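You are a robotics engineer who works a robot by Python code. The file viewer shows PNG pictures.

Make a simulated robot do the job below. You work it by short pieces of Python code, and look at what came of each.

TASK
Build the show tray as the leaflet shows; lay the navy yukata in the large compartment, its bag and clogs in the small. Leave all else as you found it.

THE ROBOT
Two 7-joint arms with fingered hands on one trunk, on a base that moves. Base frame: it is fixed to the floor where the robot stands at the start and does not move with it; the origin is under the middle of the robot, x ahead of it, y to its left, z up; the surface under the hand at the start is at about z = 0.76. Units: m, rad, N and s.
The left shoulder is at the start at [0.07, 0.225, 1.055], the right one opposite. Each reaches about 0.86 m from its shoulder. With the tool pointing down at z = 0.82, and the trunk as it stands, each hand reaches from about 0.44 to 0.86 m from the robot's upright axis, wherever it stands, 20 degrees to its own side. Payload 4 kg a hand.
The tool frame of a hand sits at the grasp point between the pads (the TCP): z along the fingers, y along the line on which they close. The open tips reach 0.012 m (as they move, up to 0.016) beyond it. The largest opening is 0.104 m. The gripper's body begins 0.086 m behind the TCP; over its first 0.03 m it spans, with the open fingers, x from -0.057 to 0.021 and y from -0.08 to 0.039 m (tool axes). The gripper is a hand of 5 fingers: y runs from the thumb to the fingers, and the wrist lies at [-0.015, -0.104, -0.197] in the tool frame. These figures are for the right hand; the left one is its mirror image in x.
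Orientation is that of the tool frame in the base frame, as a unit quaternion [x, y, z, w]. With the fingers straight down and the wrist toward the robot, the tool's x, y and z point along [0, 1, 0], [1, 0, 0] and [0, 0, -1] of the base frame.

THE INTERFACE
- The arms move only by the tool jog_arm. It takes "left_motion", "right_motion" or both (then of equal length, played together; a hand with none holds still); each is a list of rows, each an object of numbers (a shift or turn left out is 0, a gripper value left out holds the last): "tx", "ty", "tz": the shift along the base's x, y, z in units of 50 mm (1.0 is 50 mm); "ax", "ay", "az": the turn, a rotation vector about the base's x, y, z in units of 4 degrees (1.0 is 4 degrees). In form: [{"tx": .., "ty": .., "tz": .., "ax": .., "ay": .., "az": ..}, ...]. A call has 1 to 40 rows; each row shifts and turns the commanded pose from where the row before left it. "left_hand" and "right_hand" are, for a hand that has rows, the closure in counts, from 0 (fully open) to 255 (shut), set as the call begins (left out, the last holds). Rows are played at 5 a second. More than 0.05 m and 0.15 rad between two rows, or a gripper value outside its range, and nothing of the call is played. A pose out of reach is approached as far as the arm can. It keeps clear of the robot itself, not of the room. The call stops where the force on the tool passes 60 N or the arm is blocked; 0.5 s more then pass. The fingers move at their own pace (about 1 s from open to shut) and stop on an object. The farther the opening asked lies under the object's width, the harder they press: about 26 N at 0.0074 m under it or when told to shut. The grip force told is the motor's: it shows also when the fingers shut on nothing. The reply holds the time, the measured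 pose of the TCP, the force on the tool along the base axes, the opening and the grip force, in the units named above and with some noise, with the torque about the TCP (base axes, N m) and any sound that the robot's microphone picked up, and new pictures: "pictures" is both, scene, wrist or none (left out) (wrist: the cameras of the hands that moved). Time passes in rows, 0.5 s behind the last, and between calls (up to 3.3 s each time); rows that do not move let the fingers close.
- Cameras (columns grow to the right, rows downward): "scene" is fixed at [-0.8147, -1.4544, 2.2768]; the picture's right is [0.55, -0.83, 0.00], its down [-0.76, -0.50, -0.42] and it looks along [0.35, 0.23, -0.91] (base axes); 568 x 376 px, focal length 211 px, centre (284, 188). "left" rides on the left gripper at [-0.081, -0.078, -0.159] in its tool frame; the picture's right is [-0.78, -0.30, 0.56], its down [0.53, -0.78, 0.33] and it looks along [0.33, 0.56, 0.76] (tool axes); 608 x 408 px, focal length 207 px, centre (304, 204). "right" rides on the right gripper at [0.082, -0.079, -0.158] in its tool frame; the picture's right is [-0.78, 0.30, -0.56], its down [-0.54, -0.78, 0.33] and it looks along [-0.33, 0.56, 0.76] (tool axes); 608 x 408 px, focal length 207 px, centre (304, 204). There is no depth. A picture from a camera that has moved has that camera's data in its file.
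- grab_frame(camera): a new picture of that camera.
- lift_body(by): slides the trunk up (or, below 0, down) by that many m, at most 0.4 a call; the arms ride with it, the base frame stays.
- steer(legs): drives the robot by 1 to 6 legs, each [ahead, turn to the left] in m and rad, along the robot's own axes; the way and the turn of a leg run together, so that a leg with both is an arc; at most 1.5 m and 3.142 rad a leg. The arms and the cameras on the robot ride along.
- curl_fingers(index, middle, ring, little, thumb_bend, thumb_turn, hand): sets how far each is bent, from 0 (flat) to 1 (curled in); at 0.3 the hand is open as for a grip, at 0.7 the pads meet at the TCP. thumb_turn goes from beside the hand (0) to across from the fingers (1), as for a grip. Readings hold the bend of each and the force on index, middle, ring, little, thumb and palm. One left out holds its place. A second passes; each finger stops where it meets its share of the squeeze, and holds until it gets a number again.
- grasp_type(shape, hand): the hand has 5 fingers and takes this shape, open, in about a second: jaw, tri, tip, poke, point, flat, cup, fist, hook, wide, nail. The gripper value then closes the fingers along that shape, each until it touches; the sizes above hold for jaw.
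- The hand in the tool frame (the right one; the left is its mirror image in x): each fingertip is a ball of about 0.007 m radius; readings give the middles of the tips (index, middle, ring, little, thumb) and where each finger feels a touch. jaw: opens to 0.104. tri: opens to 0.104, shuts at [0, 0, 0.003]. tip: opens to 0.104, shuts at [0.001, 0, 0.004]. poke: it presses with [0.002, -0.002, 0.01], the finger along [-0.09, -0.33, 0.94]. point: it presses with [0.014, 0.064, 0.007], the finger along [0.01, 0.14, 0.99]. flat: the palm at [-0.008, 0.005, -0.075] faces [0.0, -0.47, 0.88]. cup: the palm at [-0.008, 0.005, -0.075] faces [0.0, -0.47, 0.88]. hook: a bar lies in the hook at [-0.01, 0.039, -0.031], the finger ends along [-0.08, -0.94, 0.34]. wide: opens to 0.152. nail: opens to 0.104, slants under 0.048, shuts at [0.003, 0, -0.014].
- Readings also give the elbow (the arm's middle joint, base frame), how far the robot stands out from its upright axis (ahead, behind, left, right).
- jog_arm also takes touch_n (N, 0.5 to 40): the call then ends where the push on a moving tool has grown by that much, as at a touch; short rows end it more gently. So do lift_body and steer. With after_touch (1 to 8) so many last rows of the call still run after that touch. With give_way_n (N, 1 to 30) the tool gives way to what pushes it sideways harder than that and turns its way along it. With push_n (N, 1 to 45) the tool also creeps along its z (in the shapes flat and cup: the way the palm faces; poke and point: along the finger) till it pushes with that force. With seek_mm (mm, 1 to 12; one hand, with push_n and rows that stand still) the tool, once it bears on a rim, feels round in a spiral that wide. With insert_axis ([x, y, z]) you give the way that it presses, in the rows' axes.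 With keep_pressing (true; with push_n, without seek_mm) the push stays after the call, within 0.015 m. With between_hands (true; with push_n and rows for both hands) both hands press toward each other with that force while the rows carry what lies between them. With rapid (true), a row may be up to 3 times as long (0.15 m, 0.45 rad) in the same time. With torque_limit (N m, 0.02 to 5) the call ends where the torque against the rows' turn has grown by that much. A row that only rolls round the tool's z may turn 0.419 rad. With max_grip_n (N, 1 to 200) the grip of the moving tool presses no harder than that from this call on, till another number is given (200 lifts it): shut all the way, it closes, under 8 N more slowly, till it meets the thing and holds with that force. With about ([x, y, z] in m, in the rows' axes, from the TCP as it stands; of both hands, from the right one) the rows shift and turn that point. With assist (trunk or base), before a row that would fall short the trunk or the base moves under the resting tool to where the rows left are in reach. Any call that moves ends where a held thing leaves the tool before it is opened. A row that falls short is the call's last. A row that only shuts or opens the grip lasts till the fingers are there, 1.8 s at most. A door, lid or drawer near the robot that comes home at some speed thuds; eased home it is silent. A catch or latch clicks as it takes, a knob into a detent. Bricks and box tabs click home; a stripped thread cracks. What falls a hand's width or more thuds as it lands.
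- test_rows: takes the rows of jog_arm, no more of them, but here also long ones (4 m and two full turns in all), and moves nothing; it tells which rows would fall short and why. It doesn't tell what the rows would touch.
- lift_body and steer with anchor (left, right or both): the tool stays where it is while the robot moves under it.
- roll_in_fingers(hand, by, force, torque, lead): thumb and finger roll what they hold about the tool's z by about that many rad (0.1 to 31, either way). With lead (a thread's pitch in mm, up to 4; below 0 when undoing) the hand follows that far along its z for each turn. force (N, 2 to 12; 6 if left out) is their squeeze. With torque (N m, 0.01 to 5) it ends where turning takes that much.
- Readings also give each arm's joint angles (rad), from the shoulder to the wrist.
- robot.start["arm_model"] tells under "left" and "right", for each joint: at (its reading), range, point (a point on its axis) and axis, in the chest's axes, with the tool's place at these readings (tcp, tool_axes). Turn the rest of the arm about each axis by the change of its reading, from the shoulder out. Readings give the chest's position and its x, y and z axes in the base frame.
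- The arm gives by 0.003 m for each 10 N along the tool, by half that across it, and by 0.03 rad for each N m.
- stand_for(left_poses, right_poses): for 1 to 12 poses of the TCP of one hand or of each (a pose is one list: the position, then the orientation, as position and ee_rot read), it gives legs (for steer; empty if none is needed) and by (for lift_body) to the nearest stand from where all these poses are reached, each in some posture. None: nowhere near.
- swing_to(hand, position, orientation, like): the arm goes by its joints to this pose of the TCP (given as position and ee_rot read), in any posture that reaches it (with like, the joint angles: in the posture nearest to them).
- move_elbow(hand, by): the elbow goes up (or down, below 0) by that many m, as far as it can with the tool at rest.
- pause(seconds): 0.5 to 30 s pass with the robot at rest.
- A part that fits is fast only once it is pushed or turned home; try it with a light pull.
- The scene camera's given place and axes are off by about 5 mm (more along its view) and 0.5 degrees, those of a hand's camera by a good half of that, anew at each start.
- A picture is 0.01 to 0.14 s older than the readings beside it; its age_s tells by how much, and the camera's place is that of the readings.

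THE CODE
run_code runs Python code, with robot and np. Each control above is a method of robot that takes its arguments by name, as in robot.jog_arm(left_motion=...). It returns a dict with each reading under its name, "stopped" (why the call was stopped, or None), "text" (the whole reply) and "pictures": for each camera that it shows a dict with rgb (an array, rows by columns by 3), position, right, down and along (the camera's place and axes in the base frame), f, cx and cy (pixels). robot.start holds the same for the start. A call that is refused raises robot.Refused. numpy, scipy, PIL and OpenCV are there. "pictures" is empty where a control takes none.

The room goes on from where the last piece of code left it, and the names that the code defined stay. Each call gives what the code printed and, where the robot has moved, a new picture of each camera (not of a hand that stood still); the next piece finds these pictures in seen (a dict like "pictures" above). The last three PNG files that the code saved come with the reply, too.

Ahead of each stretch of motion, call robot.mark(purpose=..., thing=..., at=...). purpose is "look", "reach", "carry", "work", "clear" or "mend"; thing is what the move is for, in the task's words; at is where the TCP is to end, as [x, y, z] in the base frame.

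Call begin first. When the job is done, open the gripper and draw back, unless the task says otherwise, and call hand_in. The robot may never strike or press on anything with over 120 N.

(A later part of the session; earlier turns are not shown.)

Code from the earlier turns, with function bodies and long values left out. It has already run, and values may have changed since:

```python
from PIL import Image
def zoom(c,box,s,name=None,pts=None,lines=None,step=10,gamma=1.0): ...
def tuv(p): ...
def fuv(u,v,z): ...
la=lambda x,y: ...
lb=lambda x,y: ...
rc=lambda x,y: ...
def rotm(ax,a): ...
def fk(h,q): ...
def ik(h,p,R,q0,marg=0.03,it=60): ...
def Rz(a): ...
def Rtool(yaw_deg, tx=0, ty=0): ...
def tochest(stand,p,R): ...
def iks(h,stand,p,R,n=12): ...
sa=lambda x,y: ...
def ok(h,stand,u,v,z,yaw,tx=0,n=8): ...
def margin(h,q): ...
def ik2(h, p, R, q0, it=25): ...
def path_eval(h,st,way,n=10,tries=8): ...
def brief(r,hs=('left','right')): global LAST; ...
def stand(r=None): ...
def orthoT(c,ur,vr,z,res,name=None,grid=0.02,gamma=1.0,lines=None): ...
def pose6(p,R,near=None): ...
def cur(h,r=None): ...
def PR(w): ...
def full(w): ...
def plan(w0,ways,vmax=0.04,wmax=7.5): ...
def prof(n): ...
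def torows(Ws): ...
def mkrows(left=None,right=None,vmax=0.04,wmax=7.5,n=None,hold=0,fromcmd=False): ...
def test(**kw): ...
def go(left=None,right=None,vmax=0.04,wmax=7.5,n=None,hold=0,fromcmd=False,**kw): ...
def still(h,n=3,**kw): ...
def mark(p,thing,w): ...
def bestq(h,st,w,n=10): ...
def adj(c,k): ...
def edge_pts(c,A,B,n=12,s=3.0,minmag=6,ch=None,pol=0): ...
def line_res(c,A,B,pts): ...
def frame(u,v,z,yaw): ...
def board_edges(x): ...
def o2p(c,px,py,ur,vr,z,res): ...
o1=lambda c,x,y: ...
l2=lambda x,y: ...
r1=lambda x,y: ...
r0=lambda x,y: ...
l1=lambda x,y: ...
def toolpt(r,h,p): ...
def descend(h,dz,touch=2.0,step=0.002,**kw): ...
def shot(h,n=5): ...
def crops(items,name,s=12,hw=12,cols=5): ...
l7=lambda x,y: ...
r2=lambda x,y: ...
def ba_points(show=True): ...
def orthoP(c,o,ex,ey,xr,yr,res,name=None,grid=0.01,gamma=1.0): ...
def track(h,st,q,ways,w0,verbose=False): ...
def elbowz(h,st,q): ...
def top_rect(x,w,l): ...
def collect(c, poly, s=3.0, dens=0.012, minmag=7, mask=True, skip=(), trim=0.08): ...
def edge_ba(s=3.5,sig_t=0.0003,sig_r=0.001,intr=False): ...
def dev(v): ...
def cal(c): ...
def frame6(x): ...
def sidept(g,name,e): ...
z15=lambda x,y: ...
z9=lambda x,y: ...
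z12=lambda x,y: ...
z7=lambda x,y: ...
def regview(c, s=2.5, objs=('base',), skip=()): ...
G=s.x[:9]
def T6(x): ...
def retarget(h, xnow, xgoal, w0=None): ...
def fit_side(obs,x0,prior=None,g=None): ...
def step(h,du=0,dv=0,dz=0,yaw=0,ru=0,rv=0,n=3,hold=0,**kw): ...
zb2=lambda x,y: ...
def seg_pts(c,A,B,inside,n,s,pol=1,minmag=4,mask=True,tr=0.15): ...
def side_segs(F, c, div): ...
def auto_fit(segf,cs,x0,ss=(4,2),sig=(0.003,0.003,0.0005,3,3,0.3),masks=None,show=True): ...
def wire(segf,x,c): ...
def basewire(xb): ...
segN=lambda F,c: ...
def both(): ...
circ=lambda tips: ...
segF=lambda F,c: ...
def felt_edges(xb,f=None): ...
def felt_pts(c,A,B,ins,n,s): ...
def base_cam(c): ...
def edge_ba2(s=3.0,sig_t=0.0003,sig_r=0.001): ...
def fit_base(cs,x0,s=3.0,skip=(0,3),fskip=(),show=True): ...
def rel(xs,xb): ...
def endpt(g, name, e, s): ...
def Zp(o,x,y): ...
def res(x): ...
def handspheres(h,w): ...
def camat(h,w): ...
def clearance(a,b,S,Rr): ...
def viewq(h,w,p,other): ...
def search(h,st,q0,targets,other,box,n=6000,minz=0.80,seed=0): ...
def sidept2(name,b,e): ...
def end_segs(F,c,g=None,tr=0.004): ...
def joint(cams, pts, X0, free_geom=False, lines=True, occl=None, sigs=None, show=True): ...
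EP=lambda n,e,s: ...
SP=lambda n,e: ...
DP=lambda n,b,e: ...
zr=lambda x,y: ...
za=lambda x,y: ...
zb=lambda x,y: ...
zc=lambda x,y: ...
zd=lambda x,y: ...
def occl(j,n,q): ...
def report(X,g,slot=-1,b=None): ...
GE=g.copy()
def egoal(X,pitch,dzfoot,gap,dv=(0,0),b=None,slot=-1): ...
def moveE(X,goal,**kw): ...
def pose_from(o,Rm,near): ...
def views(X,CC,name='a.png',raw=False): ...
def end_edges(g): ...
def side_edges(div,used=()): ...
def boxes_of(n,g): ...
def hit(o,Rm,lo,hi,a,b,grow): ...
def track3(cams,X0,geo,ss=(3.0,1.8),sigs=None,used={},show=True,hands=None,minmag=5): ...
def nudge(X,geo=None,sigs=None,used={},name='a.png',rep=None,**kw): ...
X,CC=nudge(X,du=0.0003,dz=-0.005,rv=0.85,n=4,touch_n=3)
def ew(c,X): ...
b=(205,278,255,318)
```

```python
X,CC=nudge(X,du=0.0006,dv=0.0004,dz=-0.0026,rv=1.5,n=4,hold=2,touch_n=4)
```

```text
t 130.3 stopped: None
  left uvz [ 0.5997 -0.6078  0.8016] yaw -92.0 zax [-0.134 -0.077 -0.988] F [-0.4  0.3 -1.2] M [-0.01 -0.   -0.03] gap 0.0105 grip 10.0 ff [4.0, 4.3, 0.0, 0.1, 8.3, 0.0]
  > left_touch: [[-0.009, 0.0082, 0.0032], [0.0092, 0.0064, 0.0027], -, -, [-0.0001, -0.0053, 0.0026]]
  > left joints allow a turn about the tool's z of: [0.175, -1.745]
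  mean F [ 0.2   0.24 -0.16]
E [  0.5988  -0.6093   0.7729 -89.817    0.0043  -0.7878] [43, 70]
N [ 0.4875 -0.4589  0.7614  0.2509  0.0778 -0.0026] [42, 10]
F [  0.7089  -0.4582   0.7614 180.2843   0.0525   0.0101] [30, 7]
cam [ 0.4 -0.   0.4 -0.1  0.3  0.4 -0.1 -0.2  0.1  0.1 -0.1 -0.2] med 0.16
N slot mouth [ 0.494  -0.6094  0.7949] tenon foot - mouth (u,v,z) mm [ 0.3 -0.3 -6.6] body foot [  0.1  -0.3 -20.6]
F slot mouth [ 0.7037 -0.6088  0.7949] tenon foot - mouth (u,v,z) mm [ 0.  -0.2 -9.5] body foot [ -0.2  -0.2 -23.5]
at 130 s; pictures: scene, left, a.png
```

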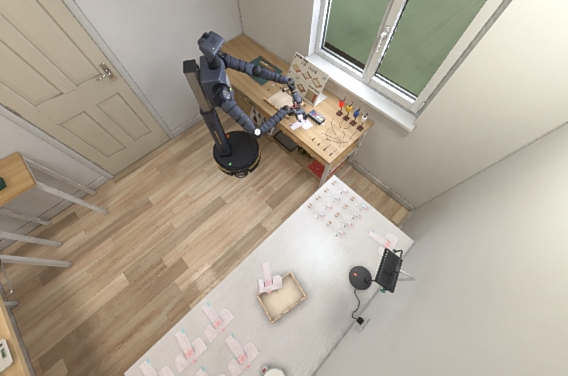

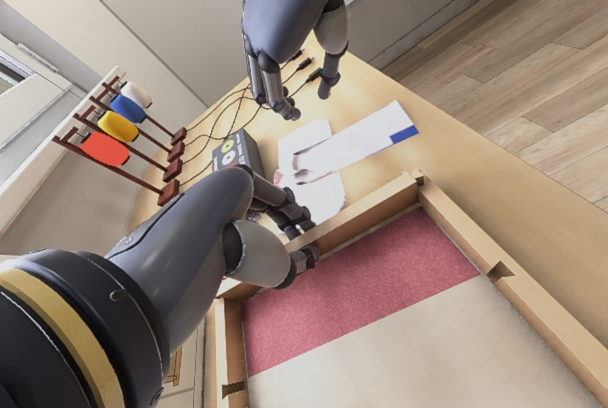

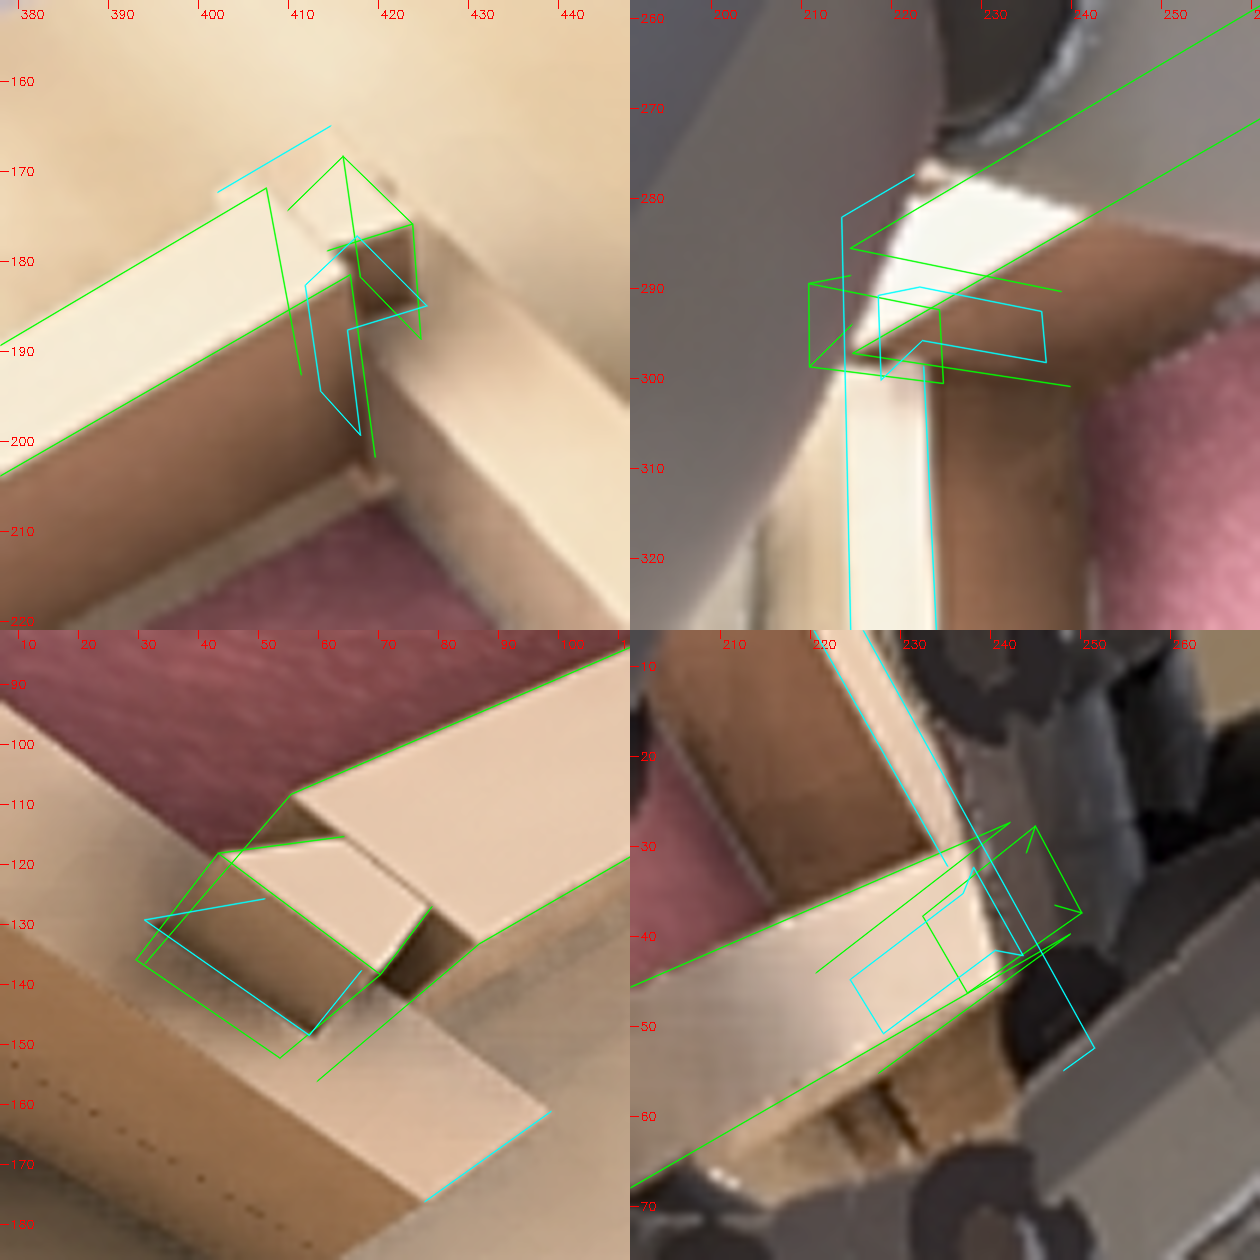

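```python
X,CC=nudge(X,dz=-0.0125,rv=-0.6,n=6,hold=2,touch_n=9,used={'N':[-G[3]],'F':[G[3]]})
```

```text
t 132.1 stopped: None
  left uvz [ 0.5996 -0.6081  0.7894] yaw -92.0 zax [-0.12  -0.074 -0.99 ] F [-1.1 -0.8 -0.3] M [-0.02  0.03  0.02] gap 0.0105 grip 9.7 ff [4.0, 4.7, 0.0, 0.0, 9.0, 0.1]
  > left_touch: [[-0.0089, 0.0072, 0.004], [0.008, 0.0072, 0.0029], -, -, [0.0, -0.0052, 0.0028]]
  > left joints allow a turn about the tool's z of: [0.175, -1.571]
  mean F [-0.05  0.23  0.41]
E [  0.5992  -0.6109   0.7616 -89.7281  -2.9431  -0.0553] [30, 41]
N [ 0.4873 -0.4588  0.7614  0.262   0.0867 -0.0021] [42, 10]
F [  0.7092  -0.4574   0.7614 180.3007   0.053    0.0103] [27, 0]
cam [ 0.1 -0.6  0.4  1.  -0.1 -0.1 -0.2 -0.6 -0.2  0.6 -0.4  0.4] med 0.17
N slot mouth [ 0.4939 -0.6093  0.7949] tenon foot - mouth (u,v,z) mm [  0.6  -1.4 -19.2] body foot [  0.6  -2.1 -33.2]
F slot mouth [ 0.704  -0.608   0.7949] tenon foot - mouth (u,v,z) mm [ -0.1  -1.7 -19.4] body foot [ -0.2  -2.4 -33.4]
at 132 s; pictures: scene, left, a.png
```

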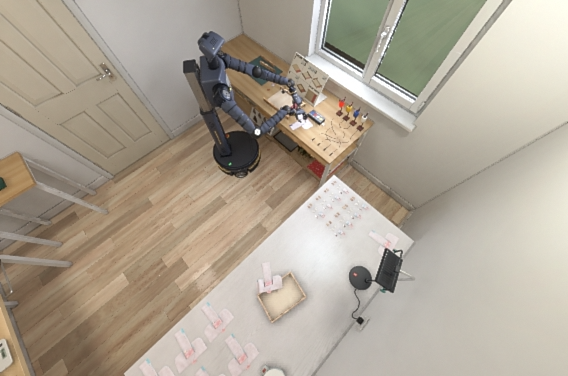

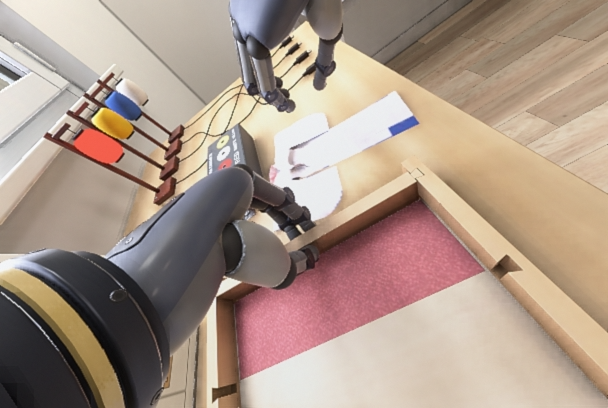

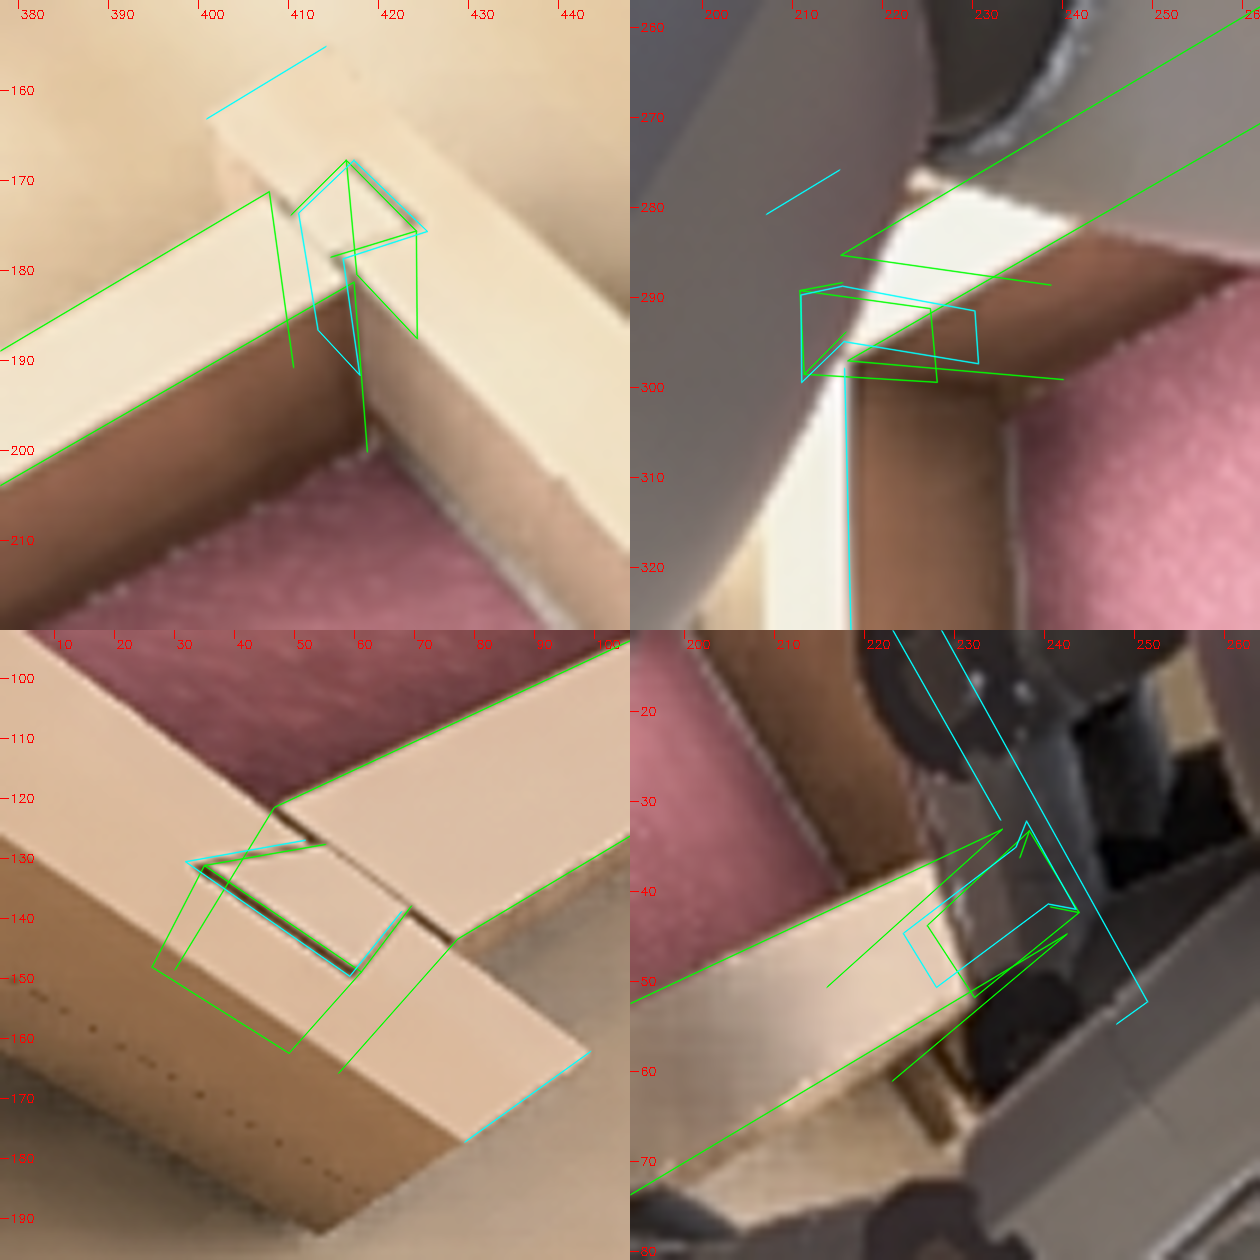

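```python
mark('work','end piece: press home against the base',(0.5996,-0.604,0.787))
r=step('left',dv=0.004,n=3,hold=2,touch_n=8)
r=step('left',dz=-0.004,n=4,hold=2,touch_n=10);print(r['text'])
X['E'][4]=0;X['E'][1]=-0.6087
for k in 'ENF': X[k][1]+=0.003
USED={'N':[-G[3]],'F':[G[3]]}
CL,CR=both();X,CC=track3([CL,CR],X,{'E':GE},sigs={'E':(.002,.002,.001,1,.3,.5),'N':(.001,.002,.0003,.25,.1,.02),'F':(.001,.002,.0003,.25,.1,.02)},used=USED);report(X,GE);views(X,CC,'a.png',raw=True)
```

```text
t 133.3 stopped: None
  left uvz [ 0.5987 -0.6059  0.7887] yaw -92.0 zax [-0.12  -0.074 -0.99 ] F [ 0.1 -1.2  0.7] M [0.01 0.01 0.06] gap 0.0105 grip 10.1 ff [4.5, 5.3, 0.0, 0.0, 8.4, 0.0]
  > left_touch: [[-0.009, 0.0073, 0.0041], [0.0085, 0.0074, 0.0028], -, -, [-0.0006, -0.0046, 0.0036]]
  > left joints allow a turn about the tool's z of: [0.175, -1.745]
  mean F [ 0.01 -1.55  0.39]
t 134.7 stopped: None
  left uvz [ 0.5995 -0.605   0.7888] yaw -92.1 zax [-0.12  -0.078 -0.99 ] F [0.3 0.5 6.3] M [-0.03  0.    0.01] gap 0.0107 grip 10.4 ff [4.3, 5.1, 0.1, 0.0, 10.2, 0.0]
  > left_touch: [[-0.009, 0.0067, 0.0044], [0.0075, 0.0068, 0.0033], -, -, [0.0, -0.0048, 0.003]]
  > left joints allow a turn about the tool's z of: [0.175, -1.745]
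  mean F [-0.1   1.06  6.4 ]
time: 134.7
left_position: [0.4631, -0.7148, 0.7888]
left_ee_rot: [0.99, -0.123, -0.063, 0.034]
left_wrist_force: [0.4, 0.4, 6.3]
left_mean force: [0.12, 1.06, 6.4]
left_moment: [-0.03, 0.01, 0.01]
left_finger_gap: 0.0107
left_gripper_force: 10.4
left_shape: tri
left_bend: [0.66, 0.67, 1.0, 1.0, 0.66, 1.0]
left_finger forces: [4.3, 5.1, 0.1, 0.0, 10.2, 0.0]
left_fingertips: [[-0.0075, 0.0119, 0.0038], [0.0081, 0.0114, 0.003], [0.0249, -0.004, -0.0661], [0.0369, -0.0053, -0.0709], [0.0, -0.0098, 0.0015]]
left_touch: [[-0.009, 0.0067, 0.0044], [0.0075, 0.0068, 0.0033], -, -, [0.0, -0.0048, 0.003]]
left_joint angles: [1.052, -0.017, -0.983, 0.675, 1.316, -0.92, -0.637]
left_elbow: [0.4429, -0.3114, 1.012]
right_position: [0.3602, -0.85, 0.8299]
right_ee_rot: [0.752, 0.617, -0.115, 0.202]
right_wrist_force: [-0.1, 0.5, 0.3]
right_mean force: [0.07, -0.03, 0.09]
right_moment: [0.0, 0.0, -0.01]
right_finger_gap: 0.0288
right_gripper_force: 0.0
right_shape: jaw
right_bend: [0.6, 0.6, 0.6, 0.6, 0.59, 1.0]
right_finger forces: [0.0, 0.0, 0.0, 0.0, 0.1, 0.1]
right_fingertips: [[0.0059, 0.0211, 0.0032], [-0.0112, 0.0209, 0.003], [-0.0273, 0.0205, -0.0003], [-0.0426, 0.0243, -0.0127], [0.0005, -0.021, 0.0028]]
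right_joint angles: [0.728, 0.654, -0.796, 1.525, 0.499, -0.867, -0.017]
right_elbow: [-0.0611, -0.6859, 0.9721]
left joints allow a turn about the tool's z of: [0.175, -1.745]
trunk travel left (down, up): [-0.66, 0.28]
robot x, y, heading: [0.0425, -0.206, -0.775]
stands out: [0.727, 0.27, 0.308, 0.496]
chest position: [0.0423, -0.2043, 1.1652]
chest axes: [[0.7172, -0.6968, 0.0008], [0.6968, 0.7172, -0.0001], [-0.0005, 0.0006, 1.0]]
E [  0.5992  -0.6058   0.7614 -89.6594   0.187   -0.043 ] [22, 49]
N [ 0.4876 -0.4555  0.7614  0.2568  0.0963 -0.0018] [43, 9]
F [  0.709   -0.4543   0.7614 180.3003   0.0567   0.0104] [27, 1]
cam [ 0.2 -0.4  0.2  0.4 -0.  -0.2  0.1 -0.5 -0.1  0.3  0.2  0.3] med 0.11
N slot mouth [ 0.4942 -0.6061  0.7949] tenon foot - mouth (u,v,z) mm [  0.3  -0.4 -19.4] body foot [  0.3  -0.3 -33.4]
F slot mouth [ 0.7039 -0.6048  0.7949] tenon foot - mouth (u,v,z) mm [ -0.   -0.4 -19.6] body foot [ -0.   -0.3 -33.6]
at 135 s; pictures: scene, left, a.png
```

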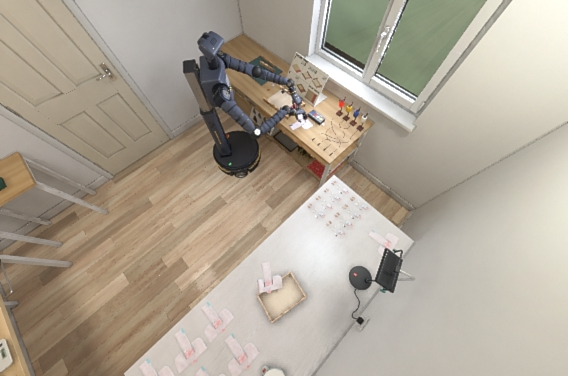

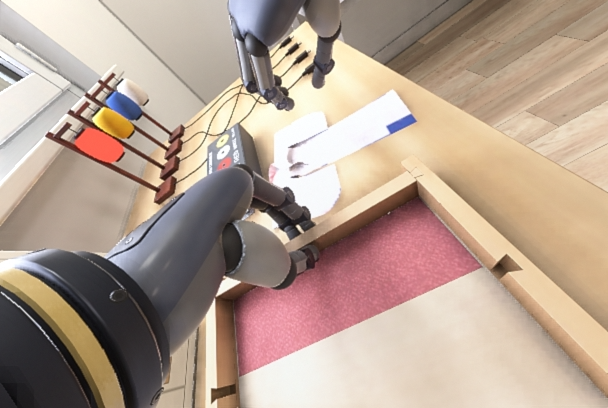

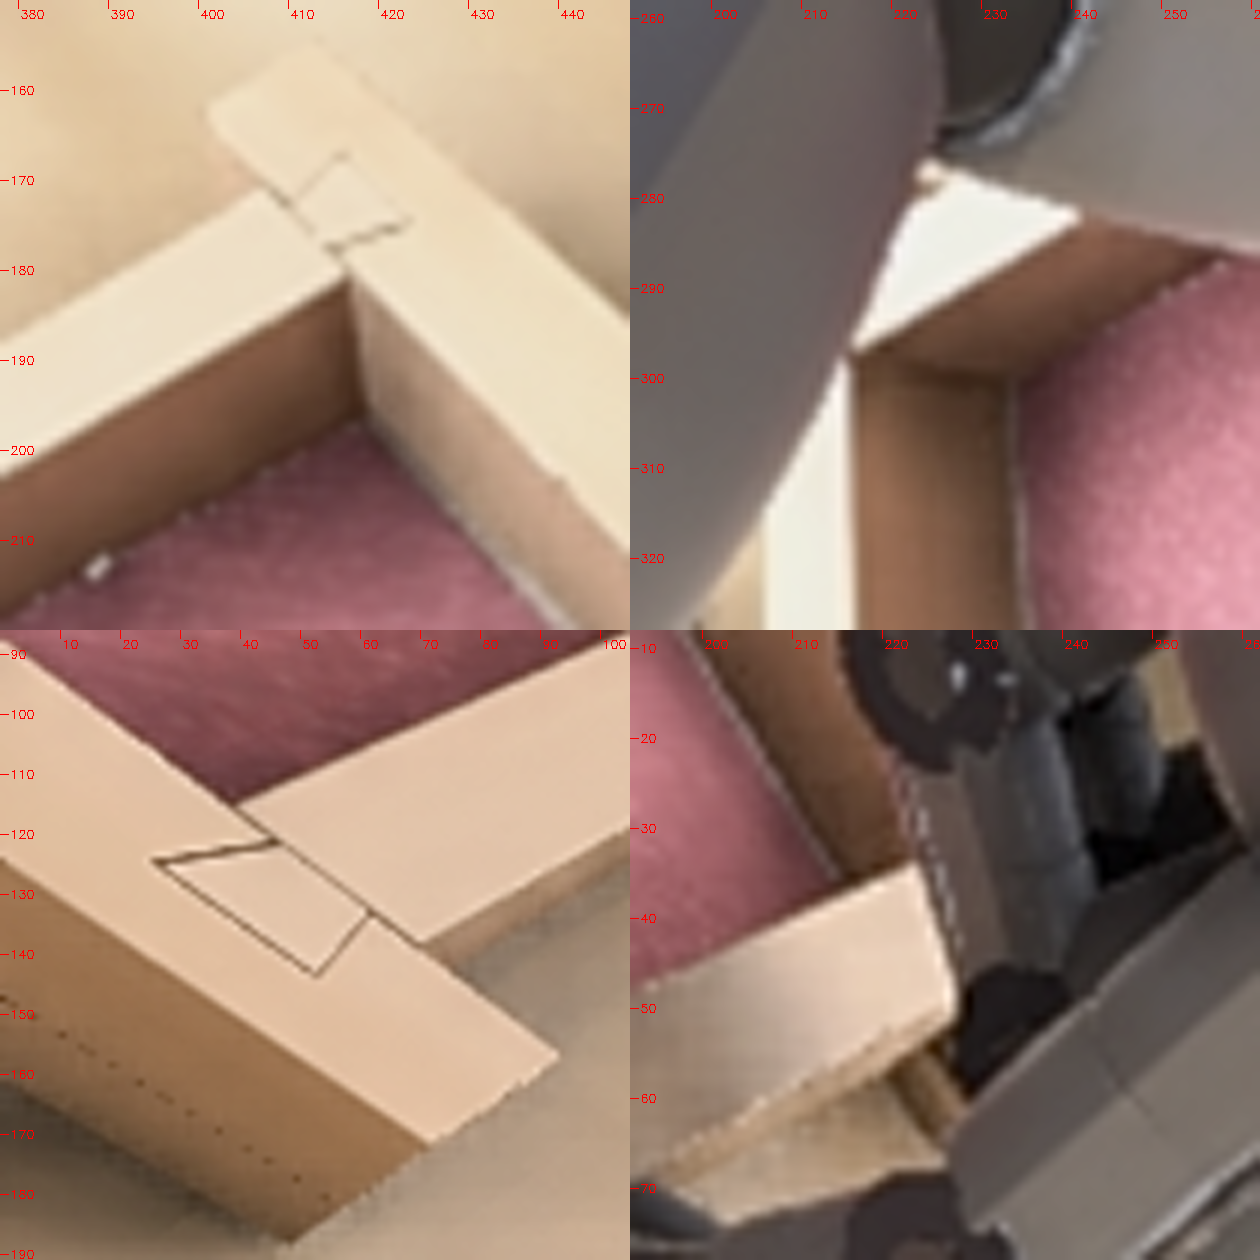

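```python
mark('work','end piece: light pull to check the fit',(0.5996,-0.605,0.791))
r=step('left',dz=0.0055,n=3,hold=3)
CL,CR=both();Xp,CCp=track3([CL,CR],X,{'E':GE},sigs={'E':(.002,.002,.002,1,.3,.5),'N':(.001,.002,.001,.25,.3,.4),'F':(.001,.002,.001,.25,.3,.4)},used=USED);report(Xp,GE);views(Xp,CCp,'a.png',raw=True)
```

```text
t 136.0 stopped: None
  left uvz [ 0.5999 -0.6044  0.789 ] yaw -92.1 zax [-0.12  -0.076 -0.99 ] F [ 0.2 -0.1 -0.5] M [0. 0. 0.] gap 0.0101 grip 10.1 ff [3.5, 5.4, 0.0, 0.0, 8.6, 0.0]
  > left_touch: [[-0.0078, 0.0081, 0.0033], [0.0078, 0.0064, 0.0031], -, -, [0.0003, -0.0051, 0.0031]]
  > left joints allow a turn about the tool's z of: [0.175, -1.745]
  mean F [-0.04  0.06 -0.41]
E [  0.599   -0.6052   0.7618 -89.678    0.1334  -0.2672] [31, 57]
N [ 0.4873 -0.4553  0.7614  0.2508  0.1421 -0.0521] [43, 9]
F [  0.7088  -0.4541   0.7614 180.2466   0.1299  -0.0891] [28, 0]
cam [ 0.  -0.3  0.4  0.5 -0.3  0.2 -0.  -0.4 -0.1  0.6 -0.2  0.3] med 0.12
N slot mouth [ 0.494  -0.6058  0.795 ] tenon foot - mouth (u,v,z) mm [  0.5  -0.1 -18.8] body foot [  0.4  -0.  -32.8]
F slot mouth [ 0.7035 -0.6047  0.7947] tenon foot - mouth (u,v,z) mm [  0.3   0.  -19.4] body foot [  0.3   0.1 -33.4]
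at 136 s; pictures: scene, a.png
```

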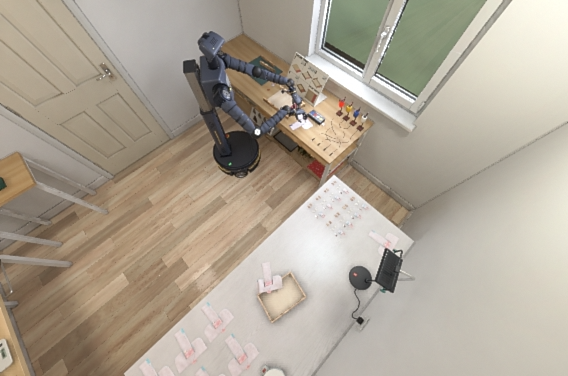

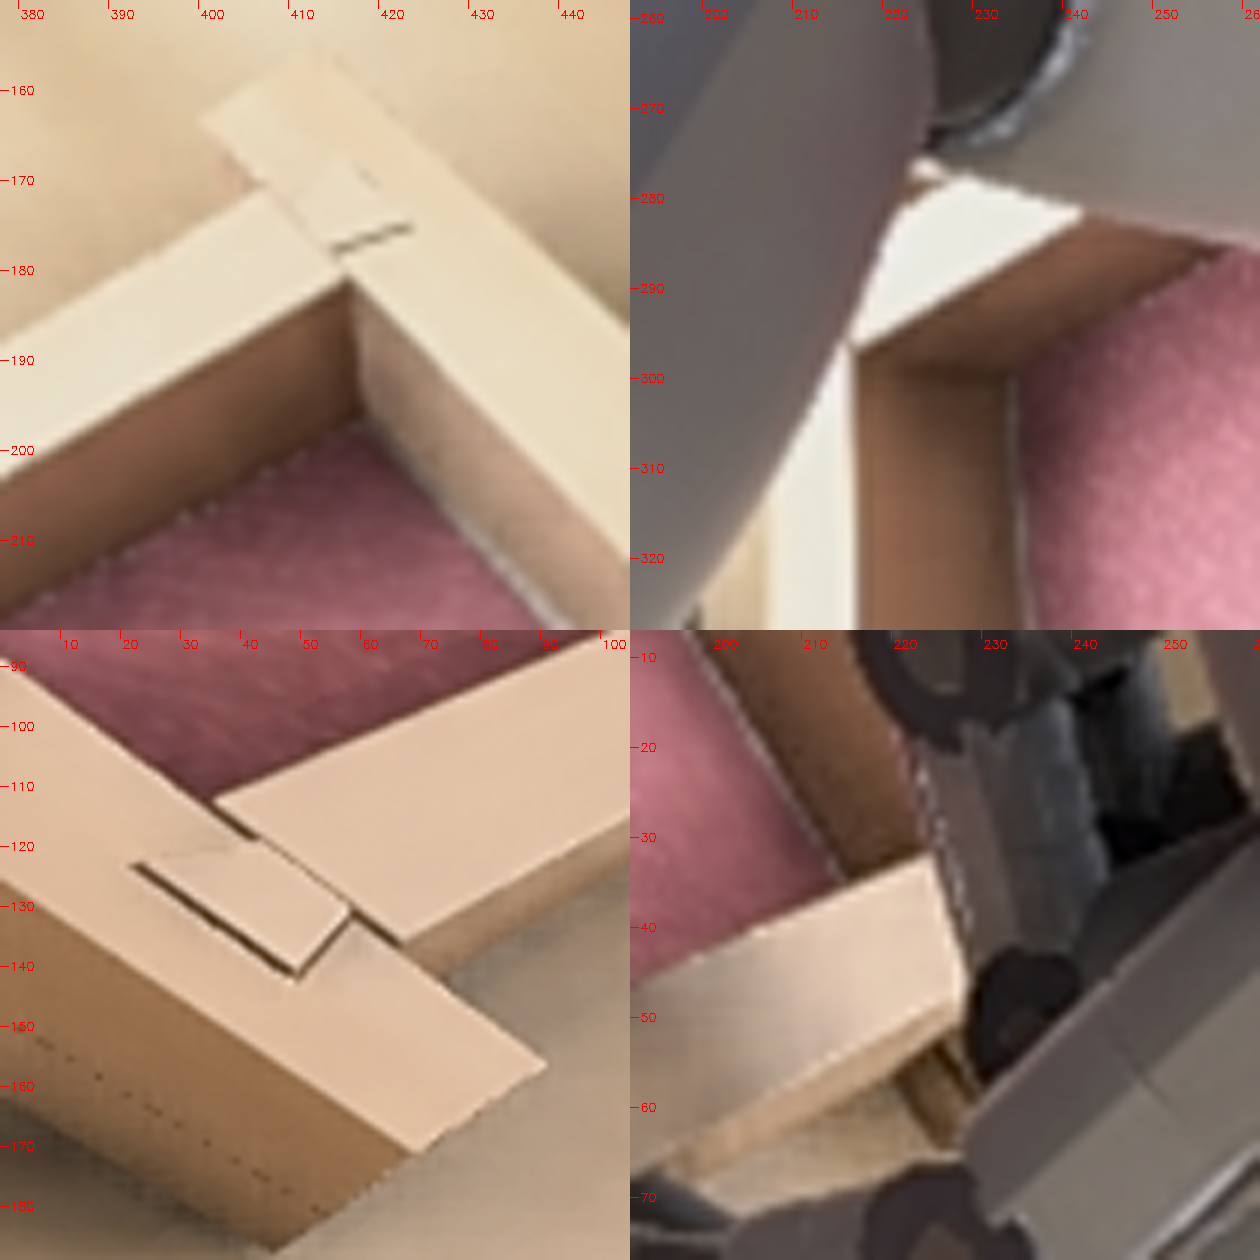

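```python
mark('work','end piece: press home firmly',(0.5996,-0.605,0.787))
r=step('left',dz=-0.002,n=1,hold=7,left_hand=255,max_grip_n=20,push_n=22);print([l for l in r['text'].split('\n') if 'sound' in l.lower() or 'hear' in l.lower() or 'push' in l.lower()])
CL,CR=both();Xp,CCp=track3([CL,CR],X,{'E':GE},sigs={'E':(.002,.002,.002,1,.3,.5),'N':(.001,.002,.001,.25,.1,.1),'F':(.001,.002,.001,.25,.1,.1)},used=USED);report(Xp,GE);views(Xp,CCp,'a.png',raw=True)
```

```text
t 137.8 stopped: None
  left uvz [ 0.599  -0.6063  0.7842] yaw -92.1 zax [-0.115 -0.084 -0.99 ] F [ 0.8  6.1 19.1] M [ 0.04  0.02 -0.05] gap 0.01 grip 19.8 ff [9.0, 9.3, 0.1, 0.0, 24.3, 0.1]
  > left_touch: [[-0.0084, 0.0077, 0.0025], [0.009, 0.0062, 0.002], -, -, [-0.001, -0.0055, 0.0029]]
  > left joints allow a turn about the tool's z of: [0.175, -1.571]
  mean F [ 1.1   4.9  17.86]
[]
E [  0.5992  -0.6067   0.7601 -89.6185   0.3271  -0.0417] [23, 47]
N [ 0.4876 -0.456   0.7611  0.2895  0.1047  0.0185] [45, 6]
F [  0.7085  -0.4546   0.7611 180.2663   0.0649   0.0112] [24, 1]
cam [-0.  -0.3 -0.1  0.4 -0.1  0.3 -0.1 -0.4  0.   0.4 -0.  -0.2] med 0.16
N slot mouth [ 0.4943 -0.6065  0.7945] tenon foot - mouth (u,v,z) mm [  0.2  -0.9 -20.4] body foot [  0.2  -0.8 -34.4]
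F slot mouth [ 0.7033 -0.6052  0.7946] tenon foot - mouth (u,v,z) mm [  0.6  -0.9 -20.6] body foot [  0.6  -0.8 -34.6]
at 138 s; pictures: scene, left, a.png
```

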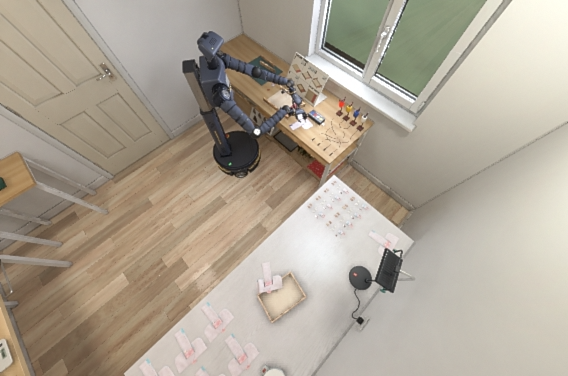

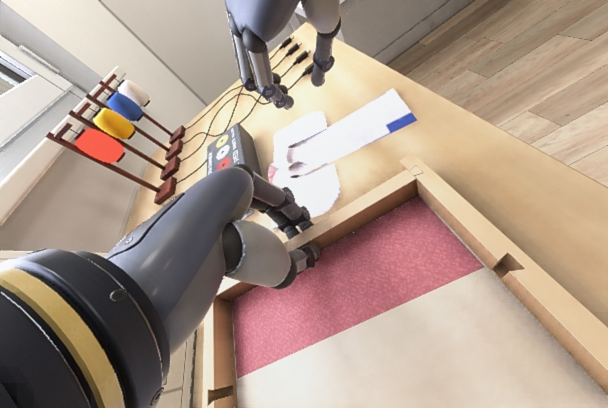

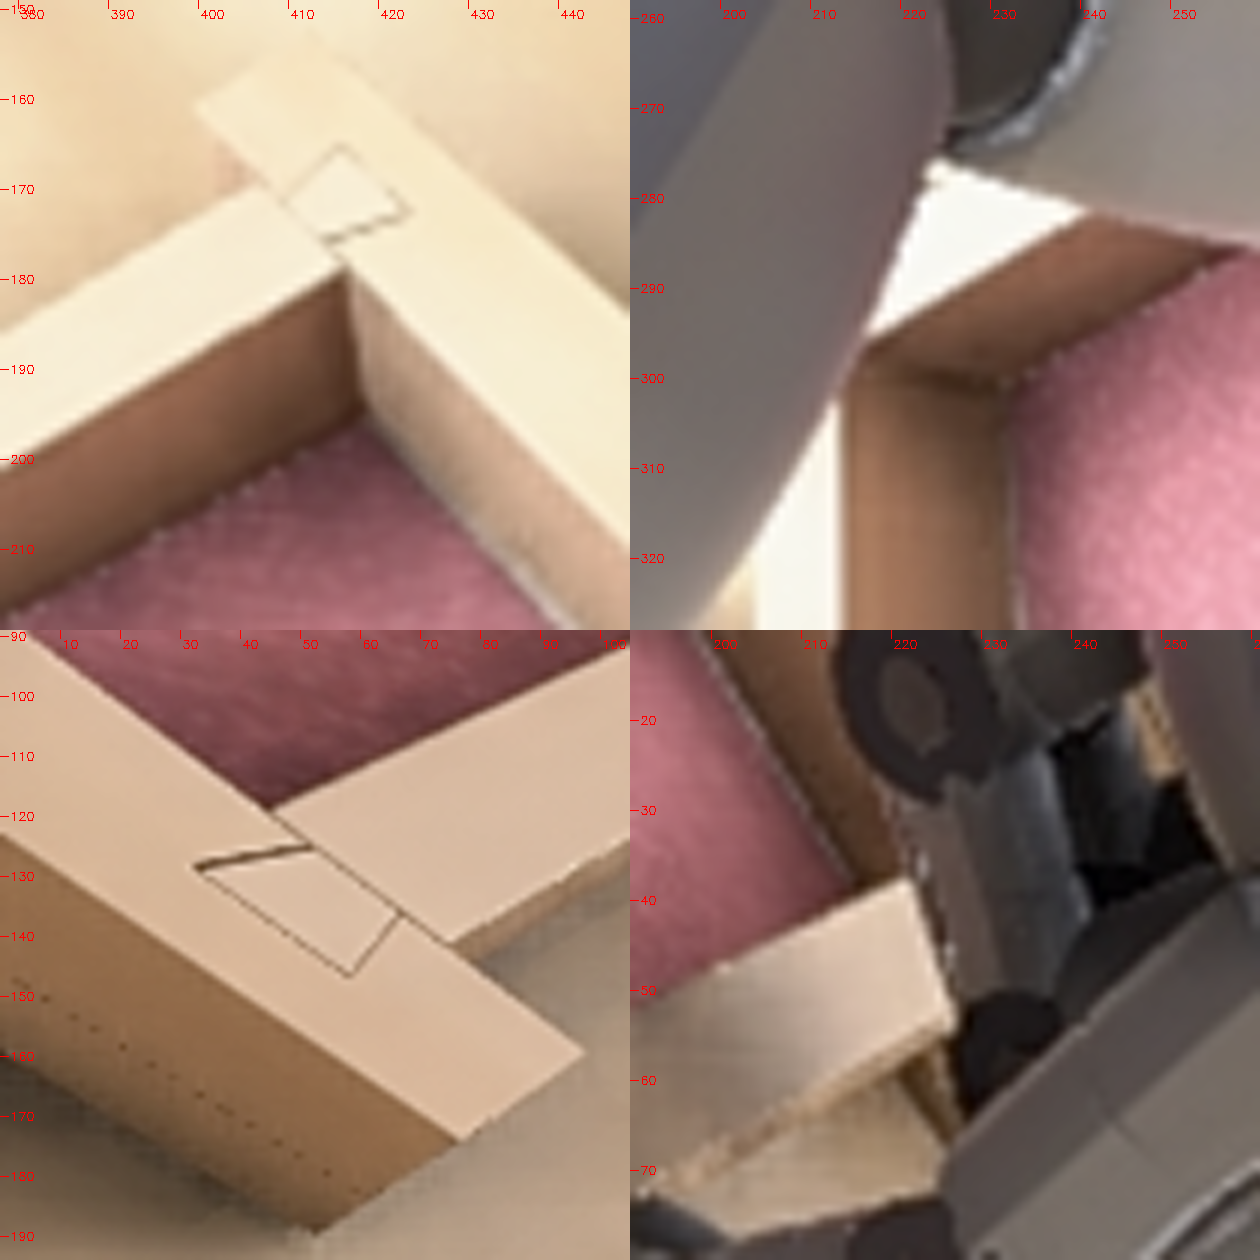

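```python
r=step('left',dz=0.0085,dv=0.0025,n=3,hold=3,left_hand=255,max_grip_n=10)
CL,CR=both();Xp,CCp=track3([CL,CR],X,{'E':GE},sigs={'E':(.002,.002,.002,1,.3,.5),'N':(.001,.002,.001,.25,.1,.1),'F':(.001,.002,.001,.25,.1,.1)},used=USED);report(Xp,GE);views(Xp,CCp,'a.png',raw=True)
```

```text
t 139.2 stopped: None
  left uvz [ 0.5984 -0.6049  0.7877] yaw -92.1 zax [-0.119 -0.082 -0.989] F [ 0.8 -1.7  6.1] M [-0.02 -0.02  0.03] gap 0.0091 grip 10.3 ff [5.2, 5.6, 0.0, 0.1, 9.5, 0.0]
  > left_touch: [[-0.0076, 0.0078, 0.0037], [0.0086, 0.0065, 0.0029], -, -, [0.0, -0.0046, 0.0029]]
  > left joints allow a turn about the tool's z of: [0.175, -1.745]
  mean F [ 1.89 -1.3   7.24]
E [  0.5992  -0.6058   0.7615 -89.6199   0.2992  -0.1255] [22, 49]
N [ 0.4872 -0.4559  0.7617  0.2786  0.1052  0.0008] [44, 9]
F [  0.7092  -0.4544   0.7616 180.2159   0.061   -0.004 ] [25, 0]
cam [ 0.4  0.1  0.4  0.   0.1 -0.1  0.3 -0.3 -0.1  0.2  0.5  0.4] med 0.16
N slot mouth [ 0.4939 -0.6064  0.7951] tenon foot - mouth (u,v,z) mm [  0.7  -0.1 -19.4] body foot [  0.7  -0.  -33.4]
F slot mouth [ 0.7038 -0.6049  0.7951] tenon foot - mouth (u,v,z) mm [  0.1  -0.2 -19.9] body foot [  0.1  -0.1 -33.9]
at 139 s; pictures: scene, a.png
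```

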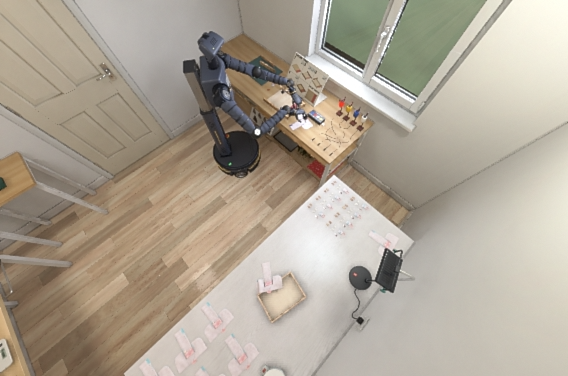

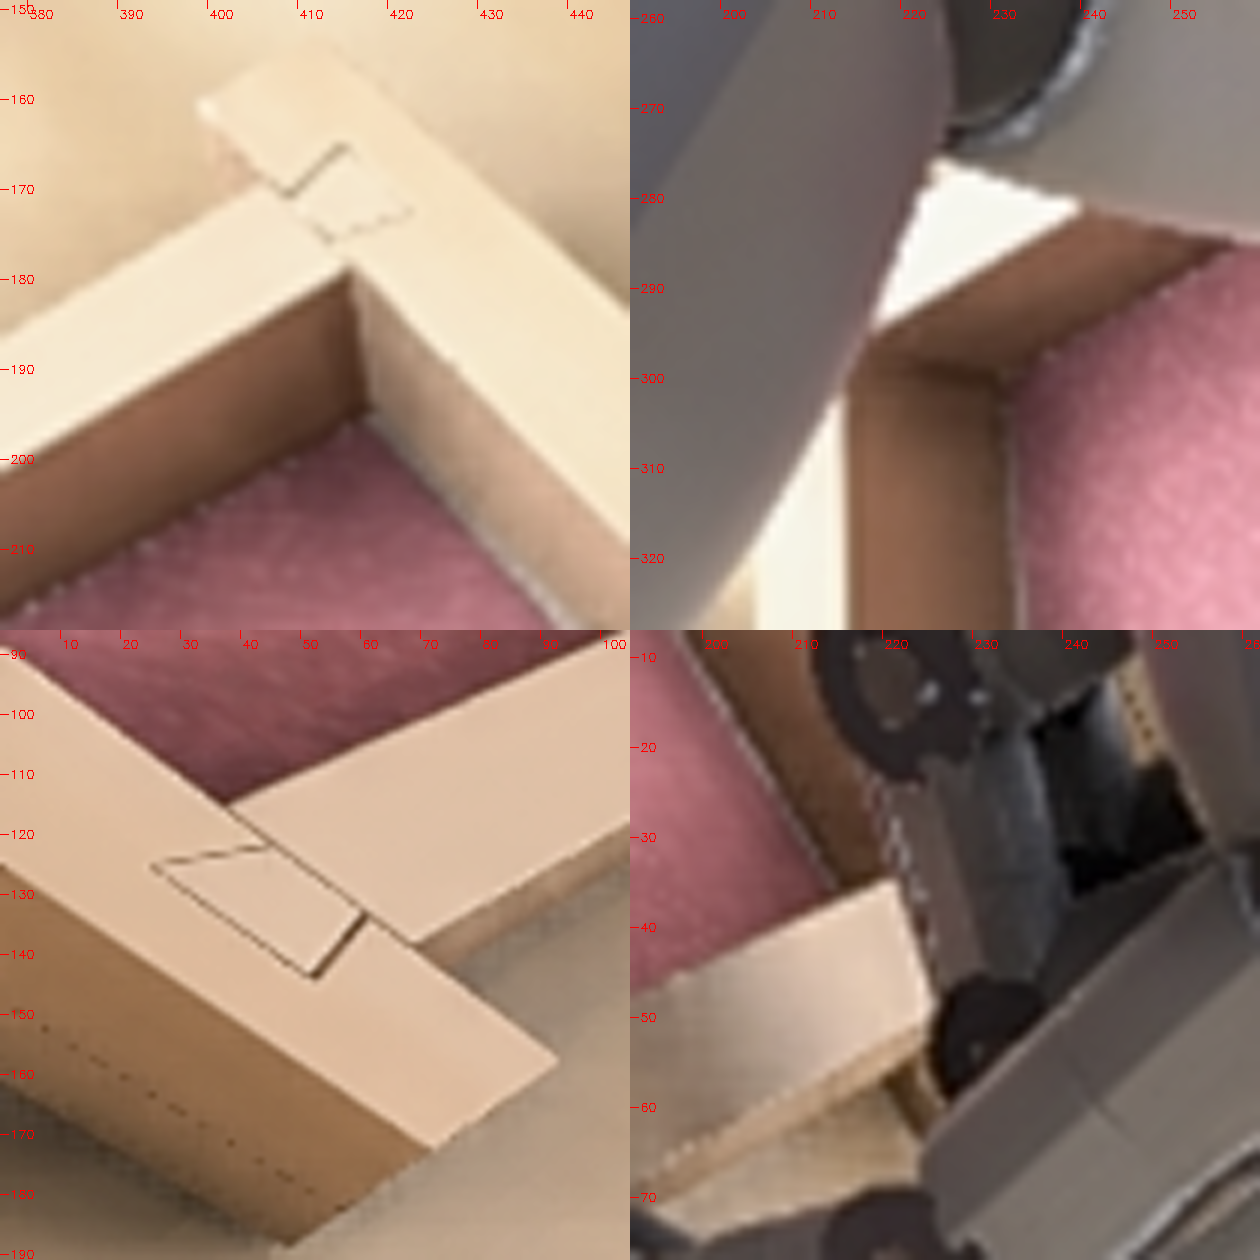

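```python
mark('work','end piece: light pull to check the fit',(0.5996,-0.604,0.7905))
r=step('left',dz=0.007,dv=0.0012,n=3,hold=3)
CL,CR=both();Xp,CCp=track3([CL,CR],X,{'E':GE},sigs={'E':(.002,.002,.002,1,.3,.5),'N':(.001,.002,.001,.25,.3,.3),'F':(.001,.002,.001,.25,.3,.3)},used=USED);report(Xp,GE);views(Xp,CCp,'a.png',raw=True)
```

```text
t 140.5 stopped: None
  left uvz [ 0.5975 -0.6011  0.7882] yaw -91.9 zax [-0.118 -0.076 -0.99 ] F [-0.1 -0.3 -0.8] M [-0.02 -0.01  0.01] gap 0.0091 grip 9.8 ff [4.6, 4.9, 0.0, 0.0, 8.8, 0.0]
  > left_touch: [[-0.0084, 0.0083, 0.0042], [0.0096, 0.0069, 0.0032], -, -, [0.0007, -0.0048, 0.0031]]
  > left joints allow a turn about the tool's z of: [0.175, -1.745]
  mean F [-0.28 -0.91 -0.42]
E [  0.5985  -0.6058   0.7623 -89.7785   0.3359   0.1588] [5, 16]
N [ 0.4871 -0.4556  0.7615  0.2573  0.1068 -0.0733] [34, 0]
F [  0.7087  -0.4543   0.7615 180.2215   0.1022  -0.1024] [16, 0]
cam [ 0.1  0.4 -0.  -0.6 -0.   0.2  0.2  0.1  0.2 -0.5  0.7 -0.1] med 0.10
N slot mouth [ 0.4937 -0.606   0.7952] tenon foot - mouth (u,v,z) mm [  0.   -0.2 -19.2] body foot [  0.1  -0.1 -33.2]
F slot mouth [ 0.7033 -0.6049  0.7948] tenon foot - mouth (u,v,z) mm [ -0.2  -0.5 -18.2] body foot [ -0.1  -0.5 -32.2]
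at 141 s; pictures: scene, left, a.png
```

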